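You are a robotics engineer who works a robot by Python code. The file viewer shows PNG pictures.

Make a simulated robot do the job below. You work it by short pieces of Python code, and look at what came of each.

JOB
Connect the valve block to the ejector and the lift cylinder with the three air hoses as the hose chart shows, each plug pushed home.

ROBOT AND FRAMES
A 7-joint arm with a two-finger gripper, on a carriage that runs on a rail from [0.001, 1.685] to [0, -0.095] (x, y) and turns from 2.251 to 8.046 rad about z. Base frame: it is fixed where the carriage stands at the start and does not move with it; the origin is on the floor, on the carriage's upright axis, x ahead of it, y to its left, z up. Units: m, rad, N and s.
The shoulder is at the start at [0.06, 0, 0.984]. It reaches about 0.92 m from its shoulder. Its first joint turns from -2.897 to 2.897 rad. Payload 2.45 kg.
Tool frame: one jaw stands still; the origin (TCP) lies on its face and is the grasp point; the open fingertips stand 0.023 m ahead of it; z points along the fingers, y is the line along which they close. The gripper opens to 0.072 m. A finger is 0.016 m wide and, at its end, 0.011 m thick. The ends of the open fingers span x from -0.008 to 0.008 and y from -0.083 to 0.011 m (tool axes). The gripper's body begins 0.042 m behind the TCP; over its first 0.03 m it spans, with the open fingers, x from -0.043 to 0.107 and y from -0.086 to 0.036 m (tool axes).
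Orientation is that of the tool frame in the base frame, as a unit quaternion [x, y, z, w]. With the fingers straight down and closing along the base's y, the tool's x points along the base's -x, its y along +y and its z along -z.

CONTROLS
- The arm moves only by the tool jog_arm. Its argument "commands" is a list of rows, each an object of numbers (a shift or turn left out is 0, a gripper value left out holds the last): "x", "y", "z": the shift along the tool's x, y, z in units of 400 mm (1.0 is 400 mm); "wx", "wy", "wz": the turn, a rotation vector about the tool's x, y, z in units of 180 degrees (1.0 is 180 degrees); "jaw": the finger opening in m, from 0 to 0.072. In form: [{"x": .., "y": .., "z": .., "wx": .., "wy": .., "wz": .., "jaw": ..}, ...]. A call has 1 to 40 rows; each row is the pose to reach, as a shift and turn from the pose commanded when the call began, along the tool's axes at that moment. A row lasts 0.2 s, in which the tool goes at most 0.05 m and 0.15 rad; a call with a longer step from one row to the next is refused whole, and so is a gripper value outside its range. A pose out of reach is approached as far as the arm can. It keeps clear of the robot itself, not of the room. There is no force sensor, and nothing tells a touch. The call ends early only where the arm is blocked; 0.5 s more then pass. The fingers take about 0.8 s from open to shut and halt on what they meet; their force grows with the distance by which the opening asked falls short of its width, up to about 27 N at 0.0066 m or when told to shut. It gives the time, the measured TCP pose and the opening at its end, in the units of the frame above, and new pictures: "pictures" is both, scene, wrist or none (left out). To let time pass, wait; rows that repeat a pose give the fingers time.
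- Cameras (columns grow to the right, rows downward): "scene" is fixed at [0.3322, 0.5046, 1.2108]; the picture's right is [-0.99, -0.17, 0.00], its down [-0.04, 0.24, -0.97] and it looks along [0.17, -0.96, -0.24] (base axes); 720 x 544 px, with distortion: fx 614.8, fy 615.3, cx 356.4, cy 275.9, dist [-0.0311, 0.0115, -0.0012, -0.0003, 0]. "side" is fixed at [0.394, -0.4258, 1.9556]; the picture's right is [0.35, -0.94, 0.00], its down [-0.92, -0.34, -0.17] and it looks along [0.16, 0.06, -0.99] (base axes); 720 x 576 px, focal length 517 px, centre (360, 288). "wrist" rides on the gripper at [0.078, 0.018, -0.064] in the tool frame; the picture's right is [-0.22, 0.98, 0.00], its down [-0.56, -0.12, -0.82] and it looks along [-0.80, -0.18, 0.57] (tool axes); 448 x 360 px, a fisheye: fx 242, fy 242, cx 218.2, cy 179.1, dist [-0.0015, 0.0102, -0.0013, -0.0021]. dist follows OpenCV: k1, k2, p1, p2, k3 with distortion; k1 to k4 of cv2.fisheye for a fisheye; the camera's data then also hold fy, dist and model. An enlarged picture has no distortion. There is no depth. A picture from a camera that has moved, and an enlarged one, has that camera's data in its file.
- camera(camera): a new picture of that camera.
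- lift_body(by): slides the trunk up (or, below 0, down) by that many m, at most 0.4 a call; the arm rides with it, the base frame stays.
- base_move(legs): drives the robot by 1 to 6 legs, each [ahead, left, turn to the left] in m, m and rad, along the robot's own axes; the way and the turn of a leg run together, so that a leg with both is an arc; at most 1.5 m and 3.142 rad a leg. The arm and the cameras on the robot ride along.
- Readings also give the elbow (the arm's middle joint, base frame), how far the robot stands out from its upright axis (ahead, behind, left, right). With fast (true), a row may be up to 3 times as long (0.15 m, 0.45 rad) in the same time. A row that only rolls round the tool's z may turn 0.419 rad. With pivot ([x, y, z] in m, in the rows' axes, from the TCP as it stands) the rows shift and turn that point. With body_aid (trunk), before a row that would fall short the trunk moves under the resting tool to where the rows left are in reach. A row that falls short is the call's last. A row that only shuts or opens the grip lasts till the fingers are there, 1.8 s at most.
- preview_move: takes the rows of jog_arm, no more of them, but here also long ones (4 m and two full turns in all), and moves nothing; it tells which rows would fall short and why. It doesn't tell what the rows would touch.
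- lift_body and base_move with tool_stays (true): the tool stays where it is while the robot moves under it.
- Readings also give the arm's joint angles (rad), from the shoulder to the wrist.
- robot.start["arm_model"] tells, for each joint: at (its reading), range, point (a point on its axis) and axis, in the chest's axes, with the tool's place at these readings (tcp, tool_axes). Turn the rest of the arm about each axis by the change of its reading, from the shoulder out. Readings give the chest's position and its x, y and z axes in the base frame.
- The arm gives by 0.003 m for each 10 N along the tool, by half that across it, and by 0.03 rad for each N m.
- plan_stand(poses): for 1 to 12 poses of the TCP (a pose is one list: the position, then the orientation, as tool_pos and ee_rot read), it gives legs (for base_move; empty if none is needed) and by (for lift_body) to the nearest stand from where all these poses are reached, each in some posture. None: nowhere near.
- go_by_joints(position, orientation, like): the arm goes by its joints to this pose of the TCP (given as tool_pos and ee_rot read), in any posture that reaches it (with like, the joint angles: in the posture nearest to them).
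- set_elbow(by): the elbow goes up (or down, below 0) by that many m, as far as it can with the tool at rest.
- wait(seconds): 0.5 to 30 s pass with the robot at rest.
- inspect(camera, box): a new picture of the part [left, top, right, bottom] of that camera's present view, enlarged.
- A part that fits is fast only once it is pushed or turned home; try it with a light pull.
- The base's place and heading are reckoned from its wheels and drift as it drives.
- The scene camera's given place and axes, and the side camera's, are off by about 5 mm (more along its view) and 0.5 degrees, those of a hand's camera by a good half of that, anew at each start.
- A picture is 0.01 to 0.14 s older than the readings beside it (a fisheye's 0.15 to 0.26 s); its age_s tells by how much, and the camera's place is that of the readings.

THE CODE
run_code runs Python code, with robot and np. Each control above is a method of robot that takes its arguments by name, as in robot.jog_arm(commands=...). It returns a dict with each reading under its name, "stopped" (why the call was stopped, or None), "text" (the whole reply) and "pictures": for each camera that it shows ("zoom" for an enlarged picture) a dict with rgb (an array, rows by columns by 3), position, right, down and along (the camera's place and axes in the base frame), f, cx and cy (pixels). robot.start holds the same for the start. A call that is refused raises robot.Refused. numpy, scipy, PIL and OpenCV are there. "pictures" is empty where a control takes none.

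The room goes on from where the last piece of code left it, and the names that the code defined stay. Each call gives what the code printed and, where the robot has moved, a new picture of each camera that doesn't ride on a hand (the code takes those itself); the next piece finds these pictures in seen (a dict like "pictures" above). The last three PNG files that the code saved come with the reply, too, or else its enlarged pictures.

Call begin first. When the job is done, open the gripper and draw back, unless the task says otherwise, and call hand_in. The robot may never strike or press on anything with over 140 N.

Request:
begin()

```text
The code runs in /workdir/runs/start0.
time: 0.0
tool_pos: [0.1234, -0.4062, 1.1884]
ee_rot: [0.0, 1.0, 0.0, 0.0]
gripper_width: 0.0721
joint angles: [1.377, 0.115, -0.045, 1.613, -0.511, 1.696, -1.939]
elbow: [0.0762, -0.0839, 1.3831]
trunk travel left (down, up): [-0.467, 0.123]
robot x, y, heading: [0.001, -0.0012, 0.001]
stands out: [0.218, 0.228, 1.895, 0.492]
chest position: [0.0013, -0.0011, 0.9838]
chest axes: [[1.0, 0.0, 0.0], [0.0, 1.0, 0.0], [0.0, 0.0, 1.0]]
at 0 s; pictures: scene, side
```

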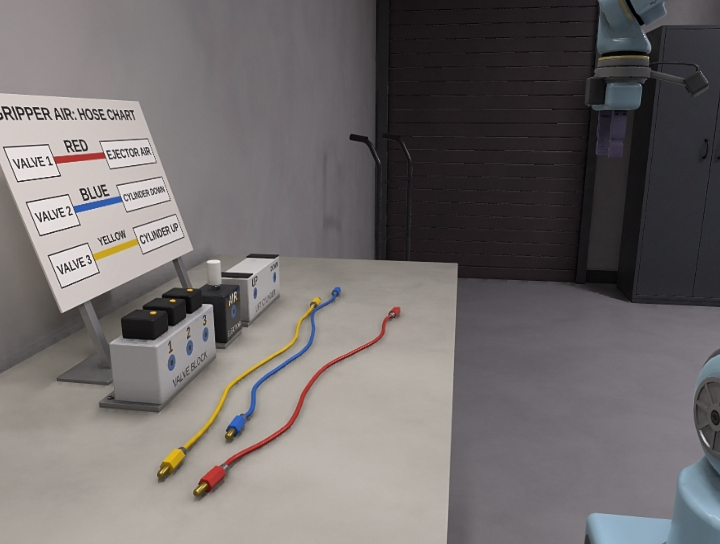

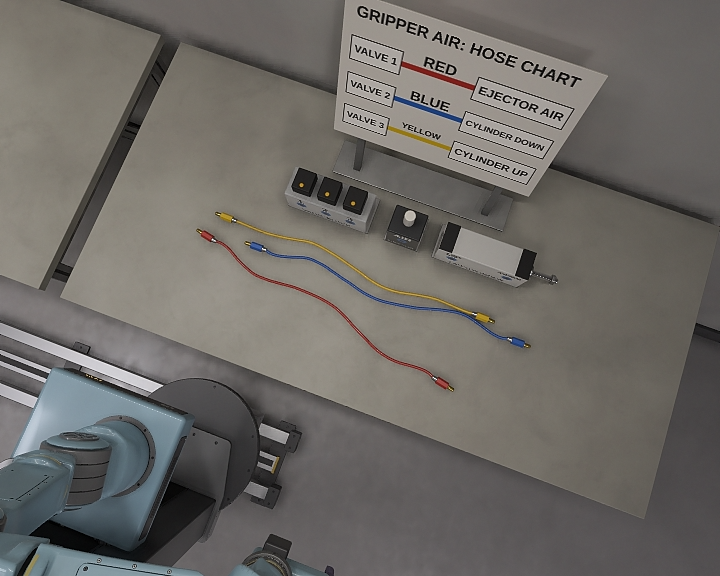

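```python
import json
print(robot.start.keys())
print(robot.start['arm_model'])
for k,v in robot.start['pictures'].items():
    print(k,{a:b for a,b in v.items() if a!='rgb'})
from PIL import Image
r=robot.inspect(camera='scene',box=[80,230,320,420]); print(r['text'])
r=robot.inspect(camera='side',box=[270,150,570,330])
r=robot.inspect(camera='side',box=[180,190,300,280])
```

```text
dict_keys(['stopped', 'text', 'time', 'tool_pos', 'ee_rot', 'gripper_width', 'joint angles', 'elbow', 'trunk travel left (down, up)', 'robot x, y, heading', 'stands out', 'chest position', 'chest axes', 'pictures', 'arm_model'])
{'at': [1.37689, 0.11519, -0.04451, 1.61181, -0.51103, 1.69733, -1.93819], 'range': [[-2.86234, 2.86234], [-1.46608, 2.05949], [-2.56563, 2.56563], [0.03491, 2.56563], [-2.86234, 2.86234], [-2.86234, 2.86234], [-3.00197, 3.00197]], 'point': [[0.06, 0.0, -0.1684], [0.06, 0.0, 0.0], [0.0627, -0.0137, 0.121], [0.0746, -0.0833, 0.3988], [0.0909, -0.1905, 0.4205], [0.1232, -0.4058, 0.3862], [0.1232, -0.4059, 0.3162]], 'axis': [[0.0, 0.0, -1.0], [0.9813, 0.1927, 0.0], [0.0221, -0.1127, 0.9934], [0.9888, 0.149, -0.0051], [0.1464, -0.9769, -0.1554], [0.8081, -0.3113, -0.5], [0.0002, -0.0002, -1.0]], 'slides': [False, False, False, False, False, False, False], 'tcp': [0.1232, -0.4059, 0.2046], 'tool_axes': [[-1.0, 0.0002, -0.0002], [0.0002, 1.0, -0.0001], [0.0002, -0.0002, -1.0]]}
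scene {'position': array([0.3322, 0.5046, 1.2108]), 'right': array([-0.9853, -0.1706,  0.    ]), 'down': array([-0.0415,  0.2395, -0.97  ]), 'along': array([ 0.1655, -0.9558, -0.243 ]), 'f': 614.8, 'cx': 356.4, 'cy': 275.9, 'fy': 615.3, 'dist': array([-0.0311,  0.0115, -0.0012, -0.0003,  0.    ]), 'model': 'radial', 'age_s': 0.121}
wrist {'position': array([ 0.0446, -0.3889,  1.2548]), 'right': array([0.2186, 0.9758, 0.0012]), 'down': array([ 0.5585, -0.1262,  0.8198]), 'along': array([ 0.8001, -0.1786, -0.5727]), 'f': 242.0, 'cx': 218.2, 'cy': 179.1, 'fy': 242.0, 'dist': array([-0.0015,  0.0102, -0.0013, -0.0021]), 'model': 'fisheye', 'age_s': 0.193}
side {'position': array([ 0.394 , -0.4258,  1.9556]), 'right': array([ 0.35  , -0.9368,  0.    ]), 'down': array([-0.9235, -0.345 , -0.1676]), 'along': array([ 0.157 ,  0.0587, -0.9859]), 'f': 517.0, 'cx': 360.0, 'cy': 288.0, 'age_s': 0.106}
2.86 times; it has an f, cx and cy of its own
at 0 s; pictures: 002_zoom.png, 003_zoom.png, 004_zoom.png
```

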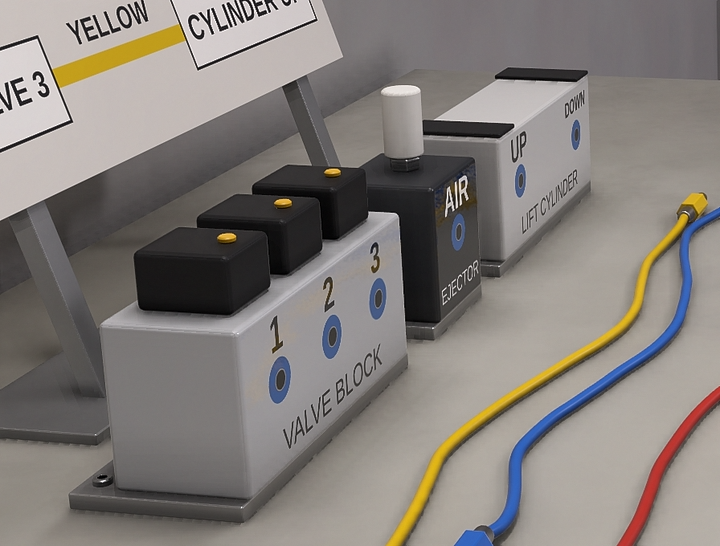

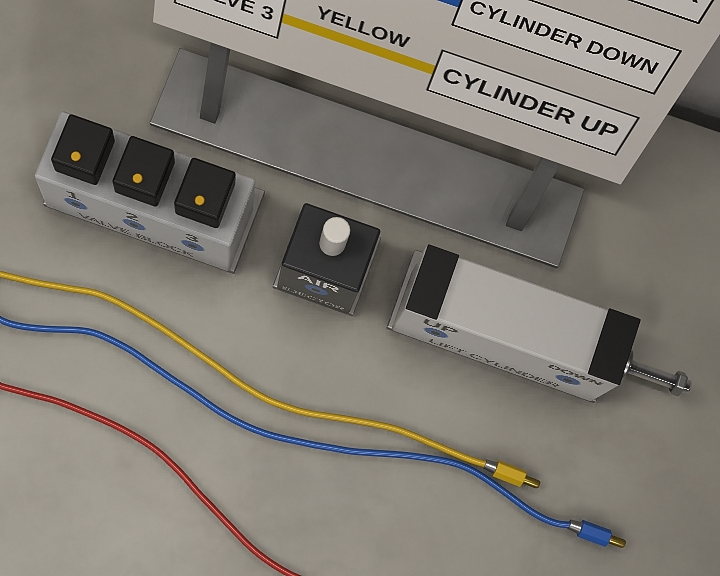

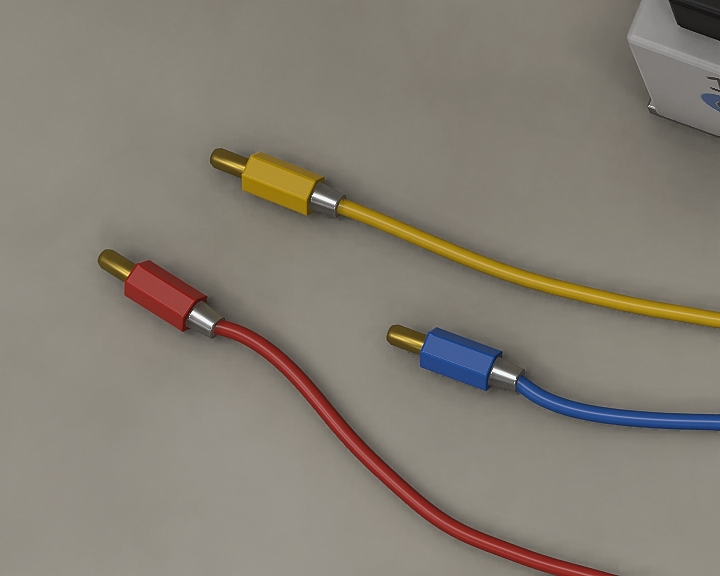

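```python
import cv2
from scipy.spatial.transform import Rotation as Rot
np.set_printoptions(precision=4,suppress=True,linewidth=150)
def ray(p,u,v):
    f=p['f']; fy=p.get('fy',f)
    K=np.array([[f,0,p['cx']],[0,fy,p['cy']],[0,0,1.]])
    pt=np.array([[[u,v]]],float)
    m=p.get('model')
    if m=='fisheye':
        a=cv2.fisheye.undistortPoints(pt,K,np.array(p['dist'],float))[0,0]
    elif m=='radial':
        a=cv2.undistortPoints(pt,K,np.array(p['dist'],float))[0,0]
    else:
        a=[(u-p['cx'])/f,(v-p['cy'])/fy]
    d=np.array(p['right'])*a[0]+np.array(p['down'])*a[1]+np.array(p['along'])
    return np.array(p['position']),d/np.linalg.norm(d)
def proj(p,X):
    X=np.atleast_2d(np.array(X,float))
    R=np.array([p['right'],p['down'],p['along']])
    c=(X-np.array(p['position']))@R.T
    f=p['f']; fy=p.get('fy',f)
    K=np.array([[f,0,p['cx']],[0,fy,p['cy']],[0,0,1.]])
    m=p.get('model')
    if m=='fisheye':
        o=cv2.fisheye.projectPoints(c.reshape(-1,1,3),np.zeros(3),np.zeros(3),K,np.array(p['dist'],float))[0].reshape(-1,2)
    elif m=='radial':
        o=cv2.projectPoints(c,np.zeros(3),np.zeros(3),K,np.array(p['dist'],float))[0].reshape(-1,2)
    else:
        o=np.c_[c[:,0]/c[:,2]*f+p['cx'],c[:,1]/c[:,2]*fy+p['cy']]
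    return o if len(o)>1 else o[0]
def tri(*obs):
    A=np.zeros((3,3));b=np.zeros(3);rs=[]
    for p,u,v in obs:
        o,d=ray(p,u,v); M=np.eye(3)-np.outer(d,d); A+=M;b+=M@o; rs.append((o,M))
    X=np.linalg.solve(A,b)
    return X,[round(float(np.linalg.norm(M@(X-o))),4) for o,M in rs]
def onz(p,u,v,z):
    o,d=ray(p,u,v); return o+d*(z-o[2])/d[2]
def onx(p,u,v,x):
    o,d=ray(p,u,v); return o+d*(x-o[0])/d[0]
def save(p,name,s=1):
    im=Image.fromarray(p['rgb'] if isinstance(p,dict) else p)
    if s!=1: im=im.resize((int(im.width*s),int(im.height*s)),Image.LANCZOS)
    im.save(name)
sc=robot.start['pictures']['scene']; sd=robot.start['pictures']['side']
z1=robot.inspect(camera='scene',box=[80,230,320,420])['pictures']['zoom']
z2=robot.inspect(camera='side',box=[270,150,570,330])['pictures']['zoom']
print({a:b for a,b in z1.items() if a!='rgb'})
for n,a,b in [('v1',(280,379),(75,203)),('v2',(332,336),(133,224)),('v3',(378,298),(193,245)),('air',(458,233),(316,289)),('up',(520,180),(435,332)),('down',(576,135),(568,380)),
   ('led1',(226,238),(76,156)),('led3',(332,173),(200,200))]:
    print(n,*tri((z1,*a),(z2,*b)))
for n,a,b in [('yelL',(171,464),(226,217)),('redL',(210,481),(206,236)),('bluL',(236,428),(256,247)),('yelR',(316,303),(484,318)),('bluR',(335,292),(519,342)),('redR',(394,313),(443,383)),('corner',(457,263),(644,517))]:
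    print(n,*tri((sc,*a),(sd,*b)))
save(robot.start['pictures']['wrist'],'w.png',2)
```

```text
{'position': array([0.3322, 0.5046, 1.2108]), 'right': array([-0.9853, -0.1706,  0.    ]), 'down': array([-0.0415,  0.2395, -0.97  ]), 'along': array([ 0.1655, -0.9558, -0.243 ]), 'f': 1756.9, 'cx': 809.7, 'cy': 131.2, 'age_s': 0.121}
v1 [ 0.6885 -0.1833  0.9099] [0.0043, 0.0043]
v2 [ 0.6886 -0.2381  0.91  ] [0.0044, 0.0044]
v3 [ 0.6893 -0.2941  0.9097] [0.0045, 0.0045]
air [ 0.6899 -0.4084  0.9091] [0.0046, 0.0046]
up [ 0.6899 -0.5176  0.9104] [0.0049, 0.0049]
down [ 0.6903 -0.6382  0.9097] [0.0051, 0.0051]
led1 [ 0.7089 -0.1837  0.9747] [0.0046, 0.0046]
led3 [ 0.7094 -0.2938  0.9747] [0.0046, 0.0046]
yelL [ 0.6173 -0.0281  0.863 ] [0.0043, 0.0043]
redL [ 0.563  -0.0044  0.8639] [0.0051, 0.0051]
bluL [ 0.5782 -0.1158  0.8626] [0.0046, 0.0046]
yelR [ 0.6044 -0.629   0.8636] [0.0049, 0.0049]
bluR [ 0.5828 -0.7138  0.8638] [0.0059, 0.0059]
redR [ 0.4456 -0.5919  0.8634] [0.0049, 0.0049]
corner [ 0.3361 -1.0547  0.8599] [0.0039, 0.0039]
at 0 s; pictures: w.png
```

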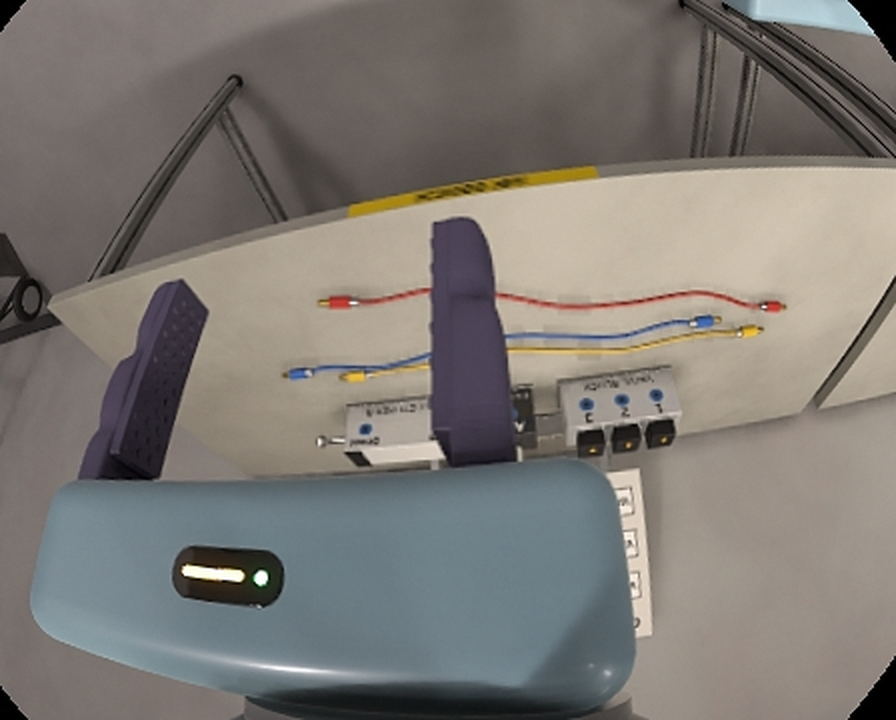

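```python
def RM(yaw,tilt):
    y=np.radians(yaw);t=np.radians(tilt)
    n=np.array([np.cos(y),np.sin(y),0]);k=np.array([0,0,1.])
    z=np.sin(t)*n-np.cos(t)*k; x=-np.cos(t)*n-np.sin(t)*k
    return np.c_[x,np.cross(z,x),z]
def Q(R): return Rot.from_matrix(R).as_quat().tolist()
poses=[[0.67,-0.175,0.925]+Q(RM(0,20)),[0.67,-0.63,0.925]+Q(RM(0,20)),[0.617,-0.028,0.88]+Q(RM(90,20)),[0.563,-0.004,0.88]+Q(RM(80,20)),
 [0.583,-0.714,0.88]+Q(RM(-90,20)),[0.446,-0.592,0.88]+Q(RM(-100,20)),[0.6,-0.63,1.0]+Q(RM(0,20)),[0.583,-0.714,1.0]+Q(RM(-90,20))]
r=robot.plan_stand(poses=poses);print(r['text'])
for p in poses:
    print(robot.plan_stand(poses=[p])['text'])
r=robot.inspect(camera='scene',box=[560,0,720,170])
r=robot.inspect(camera='side',box=[0,300,345,576])
```

```text
legs: None
by: None
legs: []
by: 0.0
legs: None
by: None
legs: []
by: 0.0
legs: []
by: 0.0
legs: None
by: None
legs: [[-0.0001, -0.0924, 0.0]]
by: 0.0
legs: None
by: None
legs: None
by: None
at 0 s; pictures: scene, side, 016_zoom.png, 017_zoom.png
```

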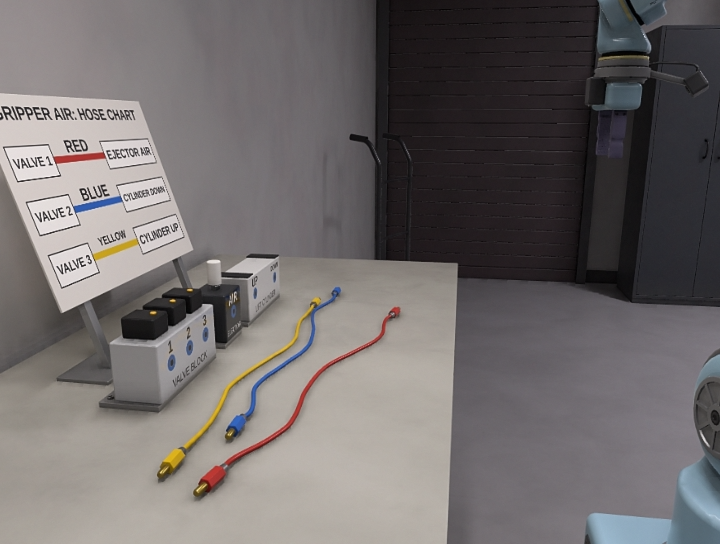

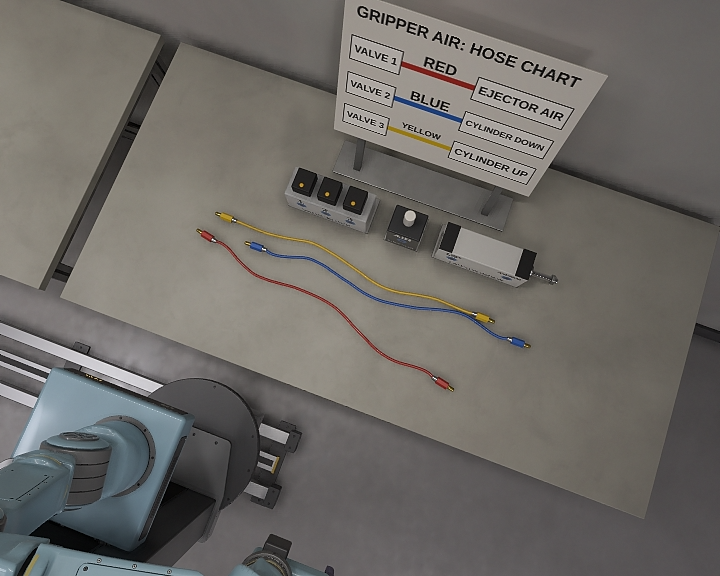

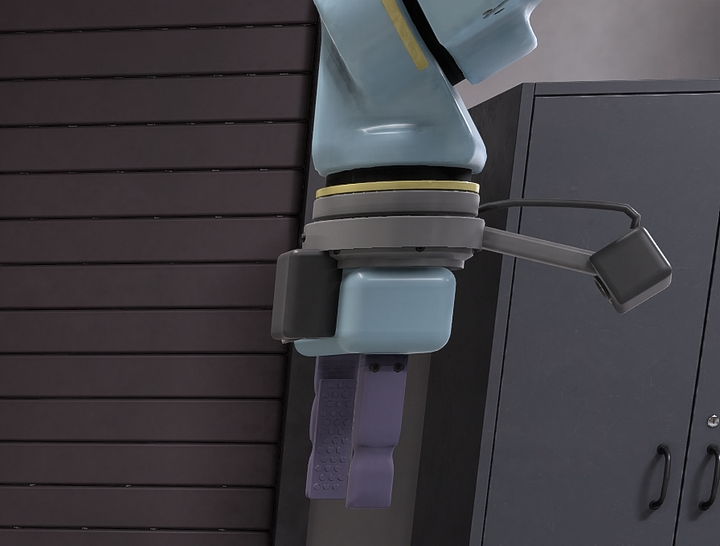

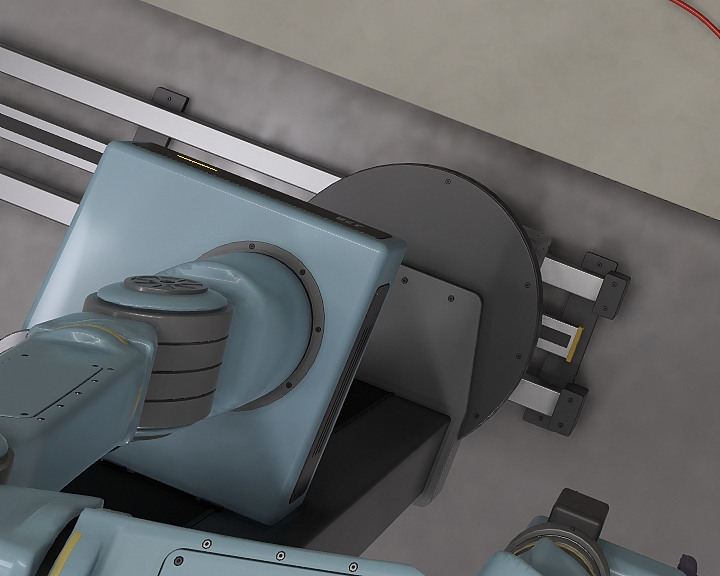

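```python
am=robot.start['arm_model']
P=np.array(am['point']);A=np.array(am['axis']);A/=np.linalg.norm(A,axis=1)[:,None]
q0=np.array(am['at']);rng=np.array(am['range'])
def fk(q):
    R=np.eye(3);t=np.zeros(3);pts=[]
    for i in range(7):
        Ri=Rot.from_rotvec(A[i]*(q[i]-q0[i])).as_matrix()
        pts.append(R@P[i]+t)
        t=t+R@(P[i]-Ri@P[i]);R=R@Ri
    return R@np.array(am['tcp'])+t,R@np.array(am['tool_axes']).T,np.array(pts)
for q4 in [0.035,0.2,0.4,0.6,0.8,1.0]:
    q=q0.copy();q[3]=q4;p,R,pts=fk(q);print(q4,np.linalg.norm(pts[5]-pts[1]))
def RM(yaw,tilt,roll=0):
    y=np.radians(yaw);t=np.radians(tilt)
    n=np.array([np.cos(y),np.sin(y),0]);k=np.array([0,0,1.])
    z=np.sin(t)*n-np.cos(t)*k; x=-np.cos(t)*n-np.sin(t)*k
    return Rot.from_rotvec(n*np.radians(roll)).as_matrix()@np.c_[x,np.cross(z,x),z]
h=np.radians(-35);sh=np.array([0.06*np.cos(h),-0.093+0.06*np.sin(h)])
def wd(g,R):
    w=np.array(g)-R[:,2]*(0.1816+0.019); return round(float(np.linalg.norm(w[:2]-sh)),3),round(float(w[2]),3)
for t in (20,25,30):
  for ro in (0,-15,-30):
    print(t,ro,'down',wd([0.677,-0.638,0.91],RM(0,t,ro)),'up',wd([0.677,-0.518,0.91],RM(0,t,ro)),'bluR',wd([0.583,-0.714,0.863],RM(-90,t,-ro)))
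zz=robot.inspect(camera='scene',box=[560,0,720,170])['pictures']['zoom']
Rt=RM(0,0);pt=np.array(robot.start['tool_pos'])
for n,uv,yy in [('tipL',(348,507),0.011),('tipR',(390,507),0.011),('camlow',(620,313),0.03),('camout',(672,280),0.03),('box',(280,343),0.0),('bodyR',(448,350),0.036)]:
    o,d=ray(zz,*uv);X=o+d*(pt[1]+yy-o[1])/d[1];print(n,Rt.T@(X-pt))
```

```text
0.035 0.7312378285369813
0.2 0.7340414683551978
0.4 0.7308284910821864
0.6 0.7204046793616546
0.8 0.702878235704898
1.0 0.6784316486237939
20 0 down (0.757, 1.099) up (0.682, 1.099) bluR (0.744, 1.052)
20 -15 down (0.725, 1.092) up (0.655, 1.092) bluR (0.71, 1.045)
20 -30 down (0.697, 1.073) up (0.633, 1.073) bluR (0.679, 1.026)
25 0 down (0.745, 1.092) up (0.669, 1.092) bluR (0.733, 1.045)
25 -15 down (0.714, 1.086) up (0.643, 1.086) bluR (0.699, 1.039)
25 -30 down (0.686, 1.067) up (0.62, 1.067) bluR (0.669, 1.02)
30 0 down (0.734, 1.084) up (0.656, 1.084) bluR (0.722, 1.037)
30 -15 down (0.704, 1.078) up (0.631, 1.078) bluR (0.69, 1.031)
30 -30 down (0.677, 1.06) up (0.609, 1.06) bluR (0.661, 1.013)
tipL [-0.013   0.011   0.0245]
tipR [0.0041 0.011  0.0243]
camlow [ 0.0798  0.03   -0.0546]
camout [ 0.0976  0.03   -0.0672]
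box [-0.045   0.     -0.0441]
bodyR [ 0.0143  0.036  -0.0402]
at 0 s; pictures: 019_zoom.png
```

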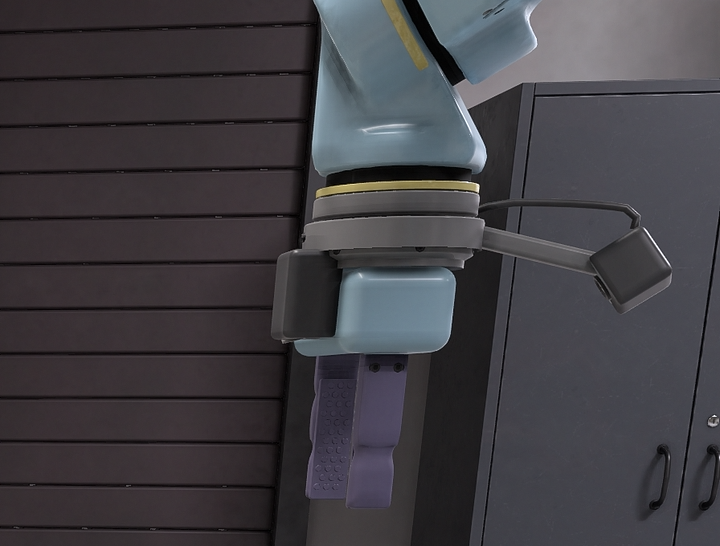

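```python
r=robot.base_move(legs=[[0,-0.092,0],[0,0,-0.61]]);print(r['text'])
r=robot.lift_body(by=0.07);print(r['text'])
```

```text
time: 2.6
tool_pos: [-0.1293, -0.4966, 1.1893]
ee_rot: [0.297, 0.955, 0.0, 0.001]
gripper_width: 0.0721
joint angles: [1.377, 0.115, -0.045, 1.611, -0.51, 1.698, -1.939]
elbow: [0.0144, -0.2011, 1.3851]
trunk travel left (down, up): [-0.467, 0.123]
robot x, y, heading: [-0.0008, -0.0903, -0.602]
stands out: [0.224, 1.223, 1.709, 0.492]
chest position: [0.0005, -0.092, 0.9845]
chest axes: [[0.8247, -0.5656, 0.0], [0.5656, 0.8247, -0.0001], [0.0, 0.0001, 1.0]]
time: 4.0
tool_pos: [-0.1288, -0.4971, 1.2585]
ee_rot: [0.297, 0.955, 0.0, 0.0]
gripper_width: 0.0721
joint angles: [1.377, 0.115, -0.044, 1.614, -0.51, 1.695, -1.937]
elbow: [0.0133, -0.2009, 1.4509]
trunk travel left (down, up): [-0.537, 0.053]
robot x, y, heading: [-0.0008, -0.0903, -0.604]
stands out: [0.224, 1.225, 1.708, 0.492]
chest position: [0.0001, -0.0918, 1.0542]
chest axes: [[0.8242, -0.5663, 0.0], [0.5663, 0.8242, 0.0], [0.0, 0.0, 1.0]]
at 4 s; pictures: scene, side
```

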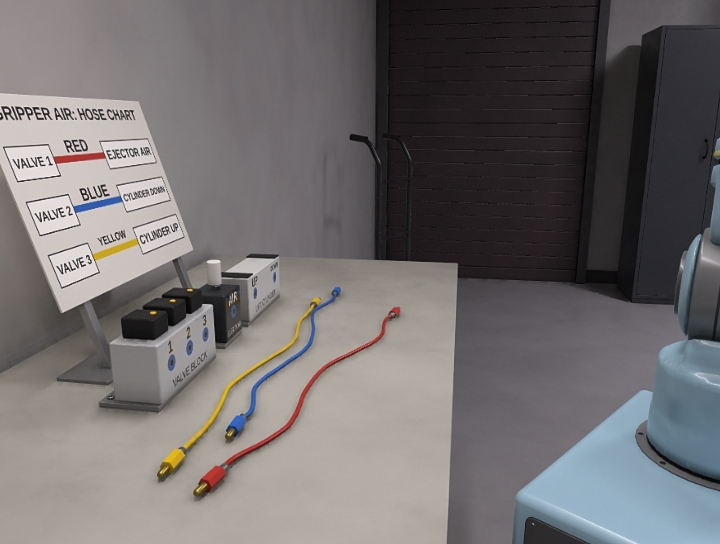

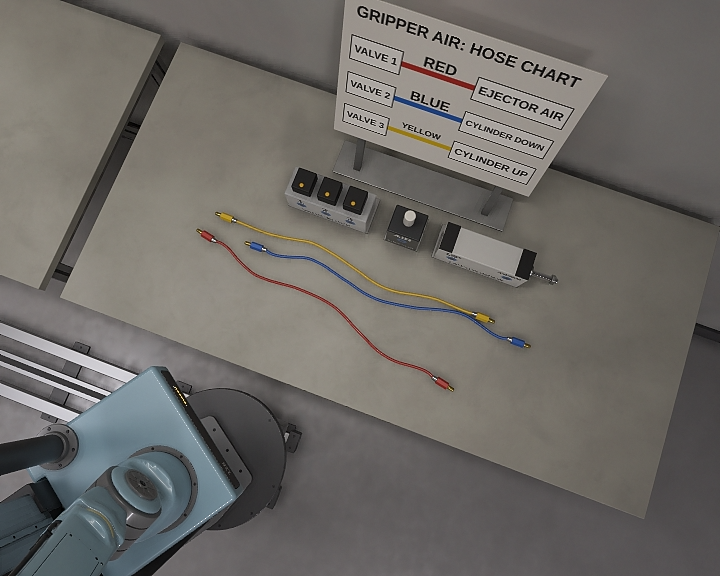

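```python
from scipy.spatial.transform import Slerp
last=r
print(r['ee_rot'],r['tool_pos'])
def cur():
    return np.array(last['tool_pos']),Rot.from_quat(last['ee_rot']).as_matrix()
def rows_for(wps,p0,R0,step=0.04,astep=0.12,jaw=None):
    rows=[];pa,Ra=p0,R0
    for pb,Rb in wps:
        pb=np.array(pb,float)
        if Rb is None: Rb=Ra
        ang=Rot.from_matrix(Ra.T@Rb).as_rotvec()
        n=max(1,int(np.ceil(np.linalg.norm(pb-pa)/step)),int(np.ceil(np.linalg.norm(ang)/astep)))
        for i in range(1,n+1):
            s=i/n;p=pa+(pb-pa)*s;R=Ra@Rot.from_rotvec(ang*s).as_matrix()
            d=R0.T@(p-p0)/0.4;w=Rot.from_matrix(R0.T@R).as_rotvec()/np.pi
            row=dict(x=float(d[0]),y=float(d[1]),z=float(d[2]),wx=float(w[0]),wy=float(w[1]),wz=float(w[2]))
            if jaw is not None: row['jaw']=float(jaw)
            rows.append(row)
        pa,Ra=pb,Rb
    return rows
def st():
    p,R=cur();print('t',last['time'],'tcp',p,'w',last['gripper_width'],'q',last['joint angles'],'chest z',last['chest position'][2],'stop',last['stopped'])
def move(wps,step=0.04,astep=0.12,jaw=None,pictures='none',quiet=False):
    global last
    p0,R0=cur();rows=rows_for(wps,p0,R0,step,astep,jaw)
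    assert len(rows)<=40,len(rows)
    last=robot.jog_arm(commands=rows,pictures=pictures)
    p,R=cur();Rt=[w[1] for w in wps if w[1] is not None]
    e=Rot.from_matrix(R@(Rt[-1] if Rt else R0).T).as_rotvec()
    if not quiet or last['stopped']:
        st();print('   err mm',(p-np.array(wps[-1][0]))*1000,'deg',np.degrees(e))
    return last
def prev(wps):
    p0,R0=cur();rows=rows_for(wps,p0,R0,0.1,0.3);print(robot.preview_move(commands=rows)['text'])
wps=[([0.1,-0.55,1.24],RM(-20,0)),([0.35,-0.45,1.18],RM(0,0)),([0.53,-0.27,1.05],RM(0,10))]
prev(wps)
move(wps)
robot.wait(seconds=0.5)
r=robot.camera(camera='wrist');print(r.keys());save(r['pictures']['wrist'],'w.png',2)
```

```text
[0.297, 0.955, 0.0, 0.0] [-0.1288, -0.4971, 1.2585]
every row is in reach
t 8.7 tcp [ 0.5287 -0.2701  1.0503] w 0.0721 q [0.084, 0.461, 0.503, 1.855, -0.485, 0.843, -0.281] chest z 1.0538 stop None
   err mm [-1.3 -0.1  0.3] deg [0.   0.13 0.  ]
dict_keys(['stopped', 'text', 'taken', 'pictures'])
at 9 s; pictures: scene, side, w.png
```

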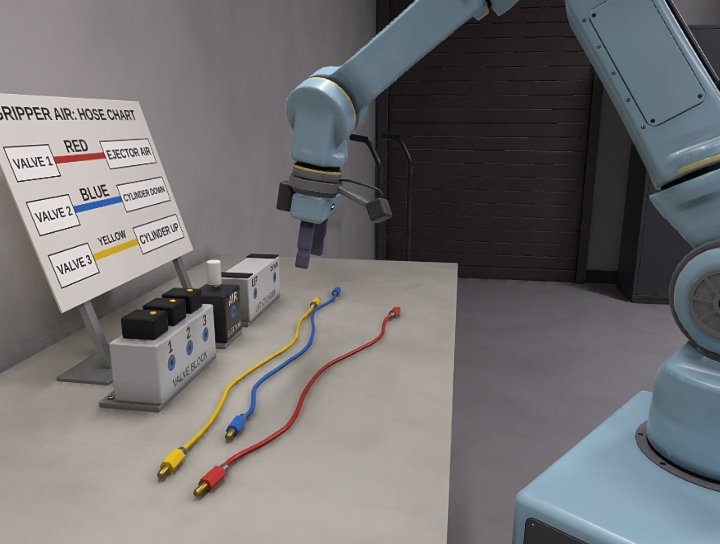

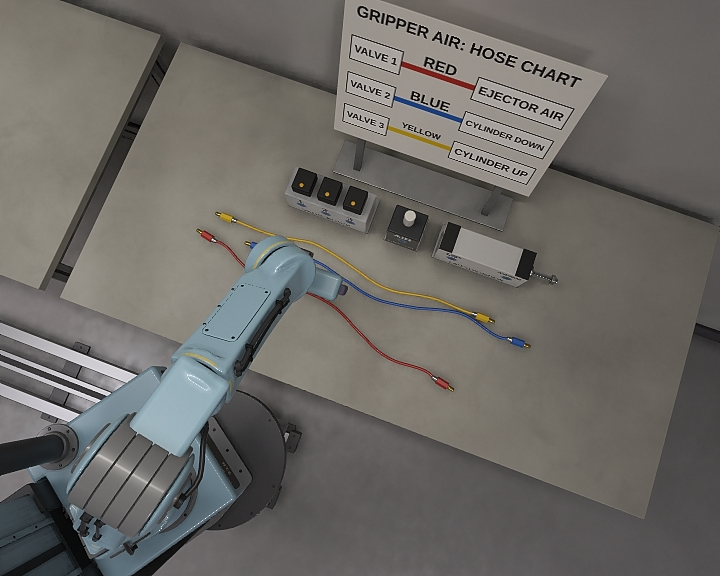

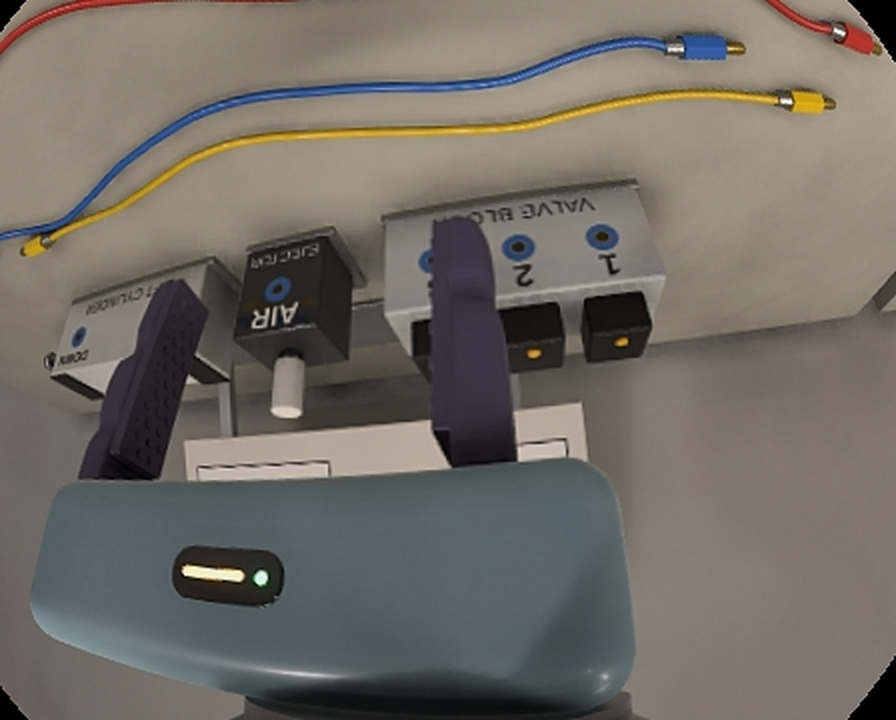

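```python
views=[]
def snap(store=True):
    global last
    last=robot.wait(seconds=0.5)
    p=robot.camera(camera='wrist')['pictures']['wrist'];p['tp'],p['tR']=cur()
    if store: views.append(p)
    return p
snap()
for pos,R in [([0.60,-0.215,0.95],RM(0,20)),([0.62,-0.16,0.94],RM(-25,20)),([0.62,-0.27,0.94],RM(30,20)),([0.63,-0.325,0.93],RM(0,25)),([0.60,-0.36,0.98],RM(-30,10)),([0.62,-0.44,0.93],RM(0,25,-15)),([0.60,-0.48,0.95],RM(25,20,-10)),([0.61,-0.56,0.93],RM(0,25,-20)),([0.58,-0.55,0.97],RM(-35,15,0)),([0.52,-0.42,0.98],RM(0,25,15))]:
    move([(pos,R)]);snap()
def sheet(ims,name,cols=3,s=1):
    h,w=ims[0].shape[:2];rows=(len(ims)+cols-1)//cols
    S=np.zeros((rows*h,cols*w,3),np.uint8)
    for i,im in enumerate(ims): S[i//cols*h:i//cols*h+h,i%cols*w:i%cols*w+w]=im
    save(S,name,s)
sheet([v['rgb'] for v in views],'sheet.png',3)
```

```text
t 10.9 tcp [ 0.6015 -0.2152  0.9517] w 0.0721 q [-0.185, 0.661, 0.333, 1.855, -0.531, 0.387, 0.101] chest z 1.0538 stop None
   err mm [ 1.5 -0.2  1.7] deg [-0.1327  0.077   0.0929]
t 12.7 tcp [ 0.6221 -0.1595  0.9417] w 0.0721 q [-0.597, 0.684, -0.012, 1.803, -0.483, 0.403, 0.661] chest z 1.0545 stop None
   err mm [2.1 0.5 1.7] deg [ 0.3053 -0.478   0.0899]
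t 15.3 tcp [ 0.6169 -0.2706  0.94  ] w 0.0721 q [0.173, 0.855, 0.702, 1.686, -0.667, 0.628, -0.602] chest z 1.0545 stop None
   err mm [-3.1 -0.6  0. ] deg [-0.1402  0.1801 -0.1278]
t 17.8 tcp [ 0.6314 -0.3208  0.929 ] w 0.0721 q [0.042, 0.805, 0.419, 1.696, -0.539, 0.347, -0.086] chest z 1.0545 stop None
   err mm [ 1.4  4.2 -1. ] deg [-0.1119  0.0419 -0.0248]
t 19.8 tcp [ 0.6023 -0.3621  0.9792] w 0.0721 q [-0.051, 0.728, 0.248, 1.545, -0.508, 0.852, 0.115] chest z 1.0539 stop None
   err mm [ 2.3 -2.1 -0.8] deg [0.     0.2661 0.2145]
t 21.9 tcp [ 0.6206 -0.4402  0.9336] w 0.0721 q [0.056, 0.822, 0.244, 1.6, -0.698, 0.319, -0.117] chest z 1.054 stop None
   err mm [ 0.6 -0.2  3.6] deg [ 0.4248  0.084  -0.0663]
t 23.6 tcp [ 0.5999 -0.4801  0.9477] w 0.0721 q [0.419, 0.941, 0.684, 1.454, -0.742, 0.689, -0.881] chest z 1.054 stop None
   err mm [-0.1 -0.1 -2.3] deg [-0.4422 -0.4102 -0.0852]
t 25.3 tcp [ 0.6103 -0.5587  0.9285] w 0.0721 q [0.237, 0.942, 0.319, 1.375, -0.75, 0.412, -0.349] chest z 1.054 stop None
   err mm [ 0.3  1.3 -1.5] deg [0.1598 0.2648 0.0391]
t 27.5 tcp [ 0.58   -0.5509  0.9695] w 0.0721 q [0.251, 0.899, 0.33, 1.253, -0.578, 0.902, -0.086] chest z 1.0542 stop None
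   err mm [ 0.  -0.9 -0.5] deg [ 0.0834 -0.3504 -0.3348]
t 29.7 tcp [ 0.5193 -0.4201  0.9807] w 0.0721 q [0.661, 0.815, 0.85, 1.766, -0.389, 0.648, -0.597] chest z 1.0542 stop None
   err mm [-0.7 -0.1  0.7] deg [-0.1886  0.053   0.1123]
at 30 s; pictures: scene, side, sheet.png
```

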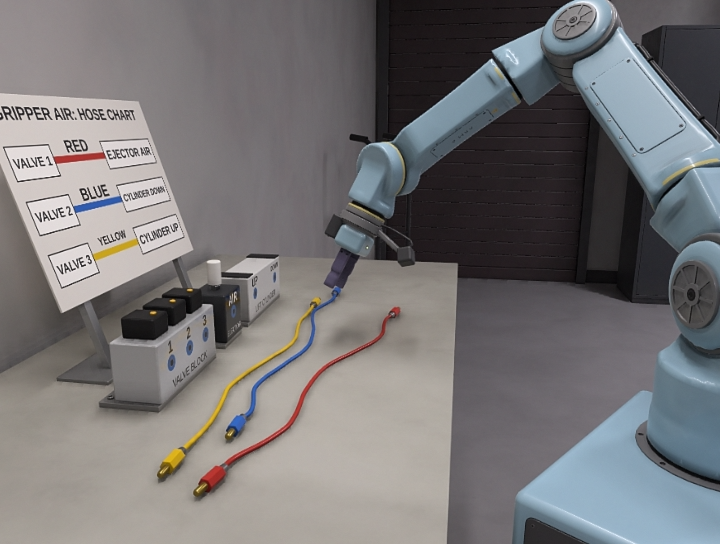

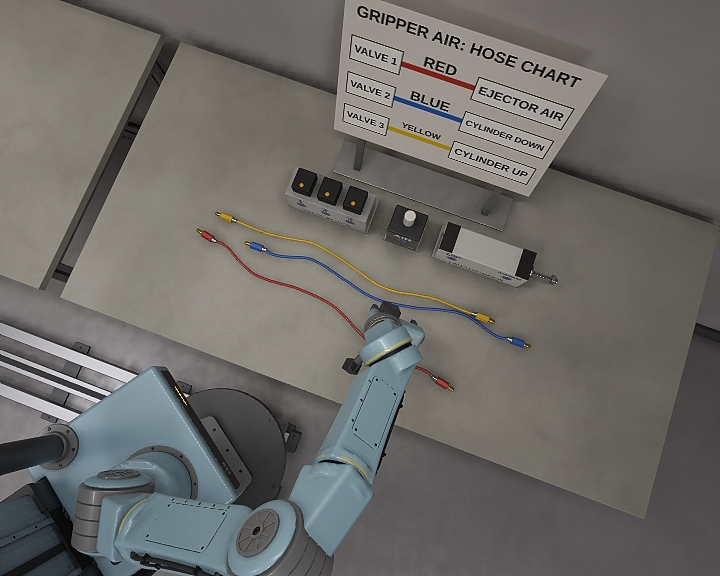

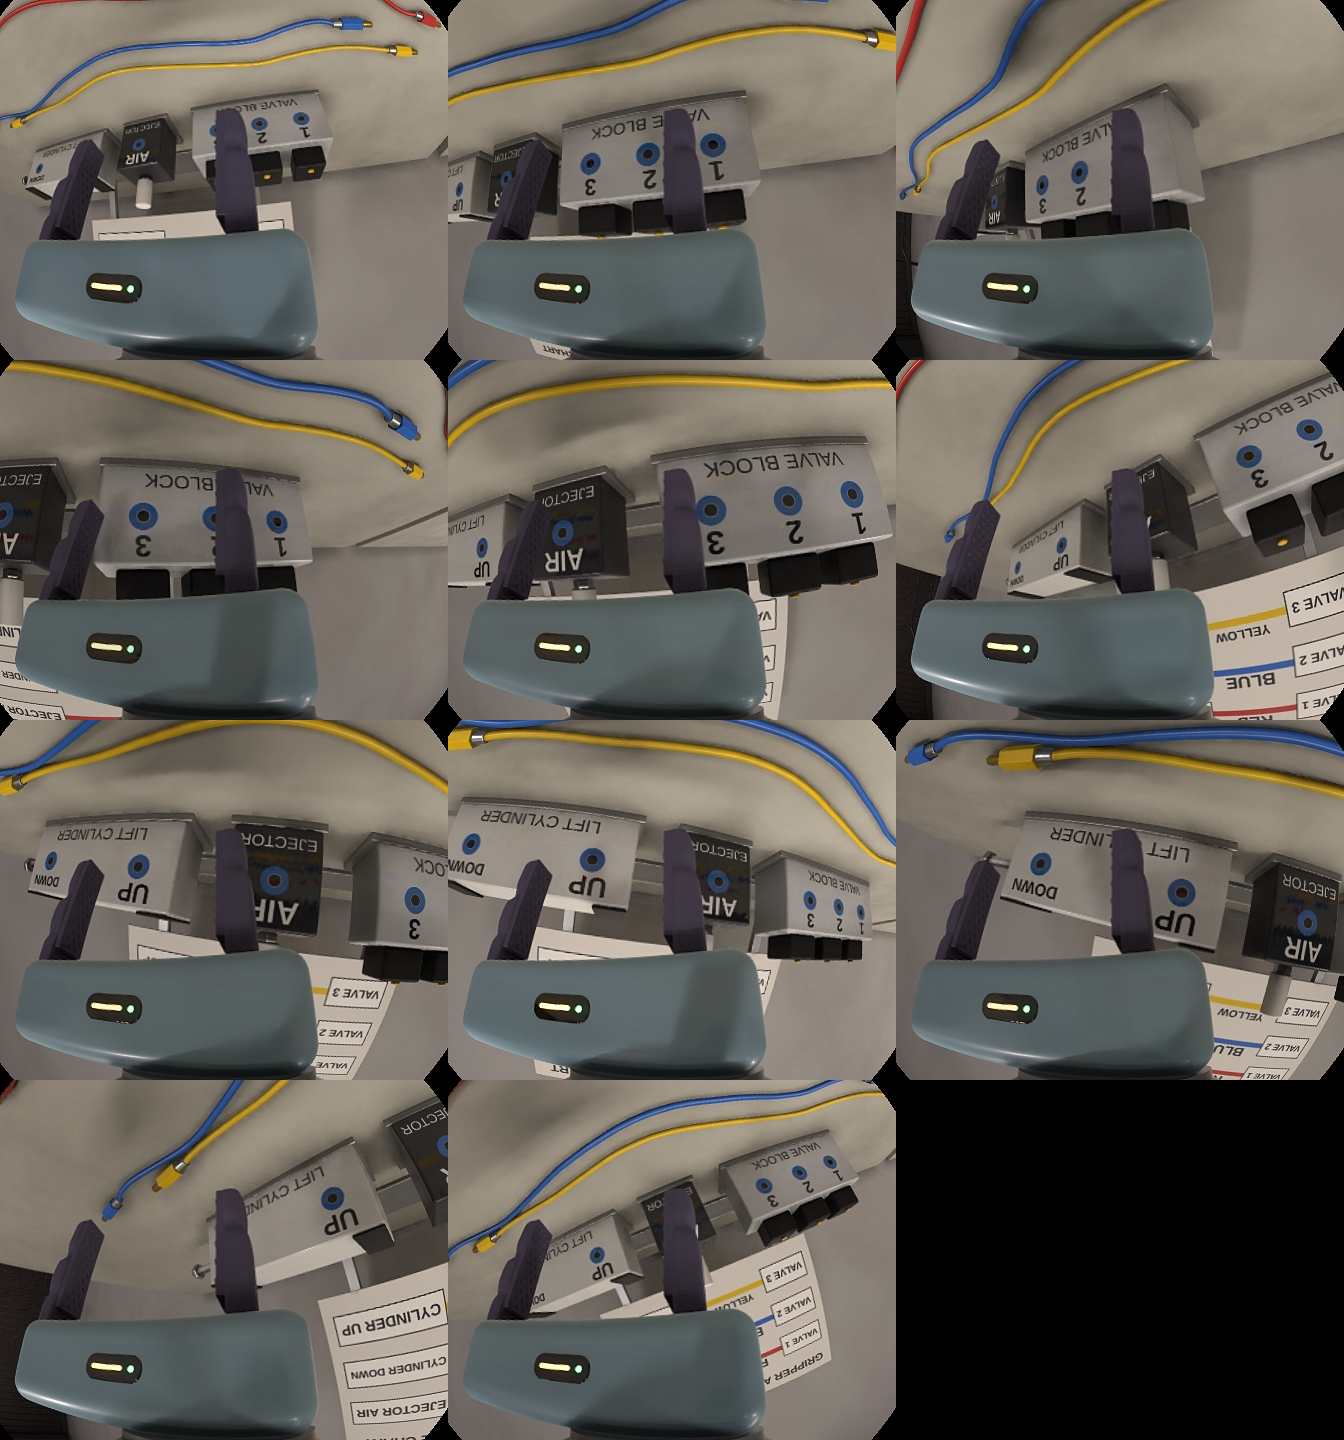

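```python
from scipy.optimize import least_squares
ports={'v1':[0.6885,-0.1833,0.91],'v2':[0.6886,-0.2381,0.91],'v3':[0.6893,-0.2941,0.91],'air':[0.6899,-0.4084,0.91],'up':[0.6899,-0.5176,0.91],'down':[0.6903,-0.6382,0.91]}
ports={k:np.array(v) for k,v in ports.items()}
def warp(p,c,e1,e2,half1,half2,res):
    a=np.arange(-half1,half1+1e-9,res);b=np.arange(-half2,half2+1e-9,res)
    Aa,Bb=np.meshgrid(a,b)
    X=np.array(c)+Aa.reshape(-1,1)*np.array(e1)+Bb.reshape(-1,1)*np.array(e2)
    uv=proj(p,X).astype(np.float32)
    return cv2.remap(p['rgb'],uv[:,0].reshape(Aa.shape),uv[:,1].reshape(Aa.shape),cv2.INTER_CUBIC)
def ring(p,c,half=0.022,res=0.00025):
    if np.dot(np.array(c)-p['position'],p['along'])<0.02: return None,None
    im=warp(p,c,[0,-1,0],[0,0,-1],half,half,res)
    f=im.astype(float);b=(f[...,2]-f[...,0])/(f.sum(2)+30)
    m=(b>0.5*np.percentile(b,95)).astype(np.uint8)
    if np.percentile(b,95)<0.12: return None,im
    cs,_=cv2.findContours(m,cv2.RETR_EXTERNAL,cv2.CHAIN_APPROX_NONE)
    if not cs: return None,im
    cc=max(cs,key=cv2.contourArea)
    if len(cc)<50: return None,im
    pts=cc[:,0].astype(float)
    (ex,ey),(ea,eb),an=cv2.fitEllipse(cc)
    rr=np.linalg.norm(pts-[ex,ey],axis=1)
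    ok=rr.std()/rr.mean()<0.06 and abs(rr.mean()*res-0.0105)<0.003
    im=im.copy();cv2.ellipse(im,((ex,ey),(ea,eb),an),(0,255,0) if ok else (255,0,0),1)
    if not ok: return None,im
    X=np.array(c)+(ex*res-half)*np.array([0,-1,0])+(ey*res-half)*np.array([0,0,-1])
    return (proj(p,X),rr.mean()*res,X),im
obs=[];ims=[]
for i,v in enumerate(views):
    for k in ports:
        o,im=ring(v,ports[k])
        ims.append(im if im is not None else np.zeros((177,177,3),np.uint8))
        if o is not None: obs.append((i,k,o[0]));print(i,k,round(o[1]*1000,2),(o[2]-ports[k])*1000)
sheet(ims,'sheet.png',6,0.7)
```

```text
0 v1 10.08 [ 0.     -9.2423  1.0899]
0 v2 9.99 [ 0.     -9.3435  0.9936]
0 air 11.25 [ 0.     -9.6345 -0.3179]
0 down 9.48 [  0.     -12.4619  -0.4006]
1 v1 10.06 [ 0.     -8.7012  0.2929]
1 v2 10.06 [ 0.     -8.621   0.2343]
1 v3 9.99 [ 0.     -7.5319  0.2176]
1 up 9.78 [ 0.     -9.944   0.1624]
2 v2 10.06 [ 0.     -9.2879 -0.2989]
2 v3 10.16 [ 0.     -9.724  -0.5514]
2 air 10.3 [  0.     -12.8676  -0.1699]
3 v1 9.89 [ 0.     -9.84    1.2249]
3 v3 10.08 [ 0.     -7.1145  0.6004]
4 v1 10.11 [ 0.     -8.9336 -0.265 ]
4 v2 10.11 [ 0.     -8.7071 -0.2865]
4 v3 10.17 [ 0.     -7.4158 -0.4644]
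4 air 10.9 [ 0.     -8.7399 -0.8451]
4 up 10.0 [  0.     -10.5952  -0.4546]
5 v2 9.99 [  0.     -10.55     1.5319]
5 v3 10.04 [ 0.     -8.7558  0.942 ]
5 up 9.87 [  0.     -10.6325   0.2667]
6 v3 10.09 [ 0.     -9.3022  0.2199]
6 air 10.57 [ 0.     -9.4273  0.0218]
6 up 10.08 [  0.     -10.3042   0.4402]
6 down 9.99 [  0.     -11.0802   0.6046]
7 v1 9.87 [  0.     -11.7092  -0.0209]
7 v2 9.87 [  0.     -11.2988  -0.0017]
7 v3 9.97 [ 0.     -8.5652 -0.3866]
7 air 10.48 [ 0.     -8.2109 -0.4412]
7 up 10.05 [ 0.     -9.1178 -0.3494]
7 down 10.01 [ 0.     -8.9779 -0.4069]
8 air 10.82 [ 0.     -8.6645  1.0271]
8 up 10.16 [ 0.     -9.8459  0.8451]
8 down 10.09 [  0.     -10.1309   0.8932]
9 up 10.11 [ 0.     -9.2941 -2.2643]
10 v1 9.95 [  0.     -10.9271   1.0124]
10 v2 9.93 [  0.     -10.2828   0.8179]
10 v3 9.95 [ 0.     -8.3778  0.559 ]
10 up 9.91 [ 0.     -9.3276  0.3559]
at 30 s; pictures: sheet.png
```

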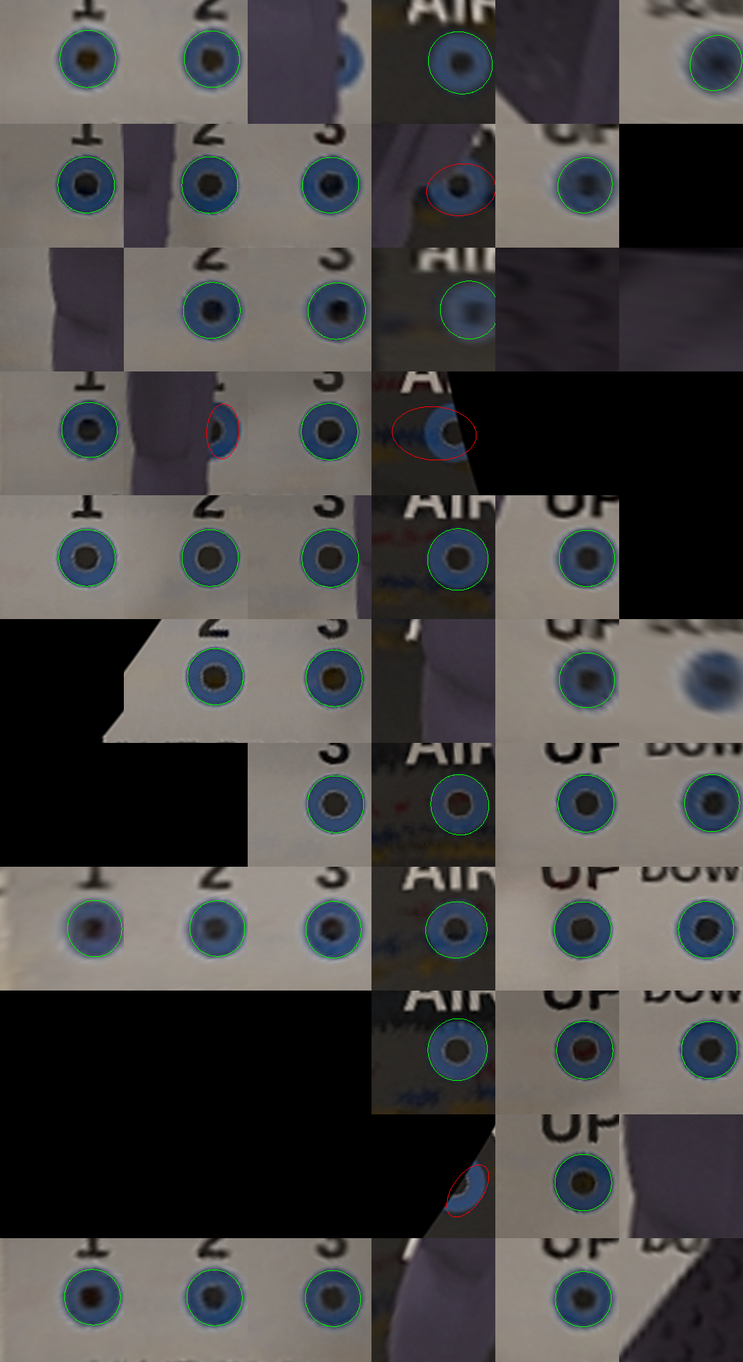

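```python
for k in ports: ports[k]=ports[k]+[0,-0.0095,0]
obs=[]
for i,v in enumerate(views):
    for k in ports:
        o,im=ring(v,ports[k],half=0.018)
        if o is not None: obs.append((i,k,o[0]))
print(len(obs))
def adj(p,c,e=np.zeros(6)):
    # c: mount correction in the camera's axes (t, rotvec); e: per-view pose error in base axes
    R=np.array([p['right'],p['down'],p['along']]).T
    pos=np.array(p['position'])+R@c[:3]+e[:3]
    R=Rot.from_rotvec(e[3:]).as_matrix()@R@Rot.from_rotvec(c[3:]).as_matrix()
    q=dict(p);q.update(position=pos,right=R[:,0],down=R[:,1],along=R[:,2]);return q
keys=list(ports)
def res(x):
    c=x[:6];Pp=x[6:24].reshape(6,3);E=x[24:].reshape(-1,6)
    vs=[adj(v,c,E[i]) for i,v in enumerate(views)]
    out=[(proj(vs[i],Pp[keys.index(k)])-uv)/0.25 for i,k,uv in obs]
    out+= [c[:3]/0.003,c[3:]/0.005,(E[:,:3]/0.0005).ravel(),(E[:,3:]/0.002).ravel()]
    return np.concatenate(out)
x0=np.r_[np.zeros(6),np.concatenate([ports[k] for k in keys]),np.zeros(6*len(views))]
s=least_squares(res,x0,x_scale=0.001,loss='soft_l1')
sd_=np.sqrt(np.diag(np.linalg.inv(s.jac.T@s.jac)))
cw=s.x[:6];print('mount mm',cw[:3]*1000,'deg',np.degrees(cw[3:]),'sd',sd_[:3]*1000,np.degrees(sd_[3:6]))
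for j,k in enumerate(keys): ports[k]=s.x[6+3*j:9+3*j];print(k,ports[k],sd_[6+3*j:9+3*j]*1000)
print(np.abs(s.fun[:2*len(obs)]).mean()*0.25)
E=s.x[24:].reshape(-1,6);print(np.c_[E[:,:3]*1000,np.degrees(E[:,3:])])
for v in views:
    print(v['tR'].T@(v['position']-v['tp']))
```

```text
37
mount mm [ 1.3213  1.5002 -1.4825] deg [ 0.1282 -0.007   0.0349] sd [0.9086 1.5007 0.8245] [0.1466 0.1403 0.1076]
v1 [ 0.6895 -0.1906  0.9112] [0.9522 1.0176 1.5683]
v2 [ 0.6892 -0.2458  0.9113] [0.7978 0.981  1.5275]
v3 [ 0.6889 -0.3008  0.9114] [0.7926 0.9624 1.5161]
air [ 0.6882 -0.4156  0.9114] [0.9083 0.922  1.5177]
up [ 0.6881 -0.5255  0.9115] [1.2043 0.8495 1.558 ]
down [ 0.6876 -0.6452  0.9116] [2.0171 1.5086 1.6908]
0.05256908185601496
[[ 0.1302  0.0115 -0.1497  0.0357  0.0104  0.0019]
 [-0.0741  0.0011  0.1268  0.0412 -0.0161 -0.0535]
 [ 0.2665  0.1362  0.1183 -0.0043 -0.031   0.0675]
 [-0.2925 -0.228  -0.1384 -0.0435  0.0373  0.0007]
 [ 0.6216 -0.5944  0.1697 -0.0178 -0.0418 -0.0352]
 [-1.2091  0.375  -0.2835  0.0047  0.1332  0.0387]
 [-0.1759  0.3007  0.0406  0.0501  0.0002  0.0148]
 [ 0.106   0.0548  0.3059  0.0444 -0.0577 -0.0296]
 [ 0.1562  0.122  -0.4258 -0.0715  0.0525  0.0282]
 [ 0.1113 -0.4318  0.4202 -0.0469 -0.0734 -0.053 ]
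 [-0.1671  0.0424 -0.1858  0.      0.067   0.0307]]
[ 0.0779  0.0171 -0.0657]
[ 0.0782  0.0162 -0.0655]
[ 0.0806  0.0165 -0.0648]
[ 0.0769  0.0179 -0.0653]
[ 0.079   0.0165 -0.0657]
[ 0.0767  0.0163 -0.066 ]
[ 0.0797  0.0171 -0.0636]
[ 0.0795  0.0172 -0.0649]
[ 0.0788  0.0167 -0.0663]
[ 0.0794  0.0167 -0.0654]
[ 0.0772  0.0165 -0.0669]
at 30 s; pictures: none, as the robot has not moved
```

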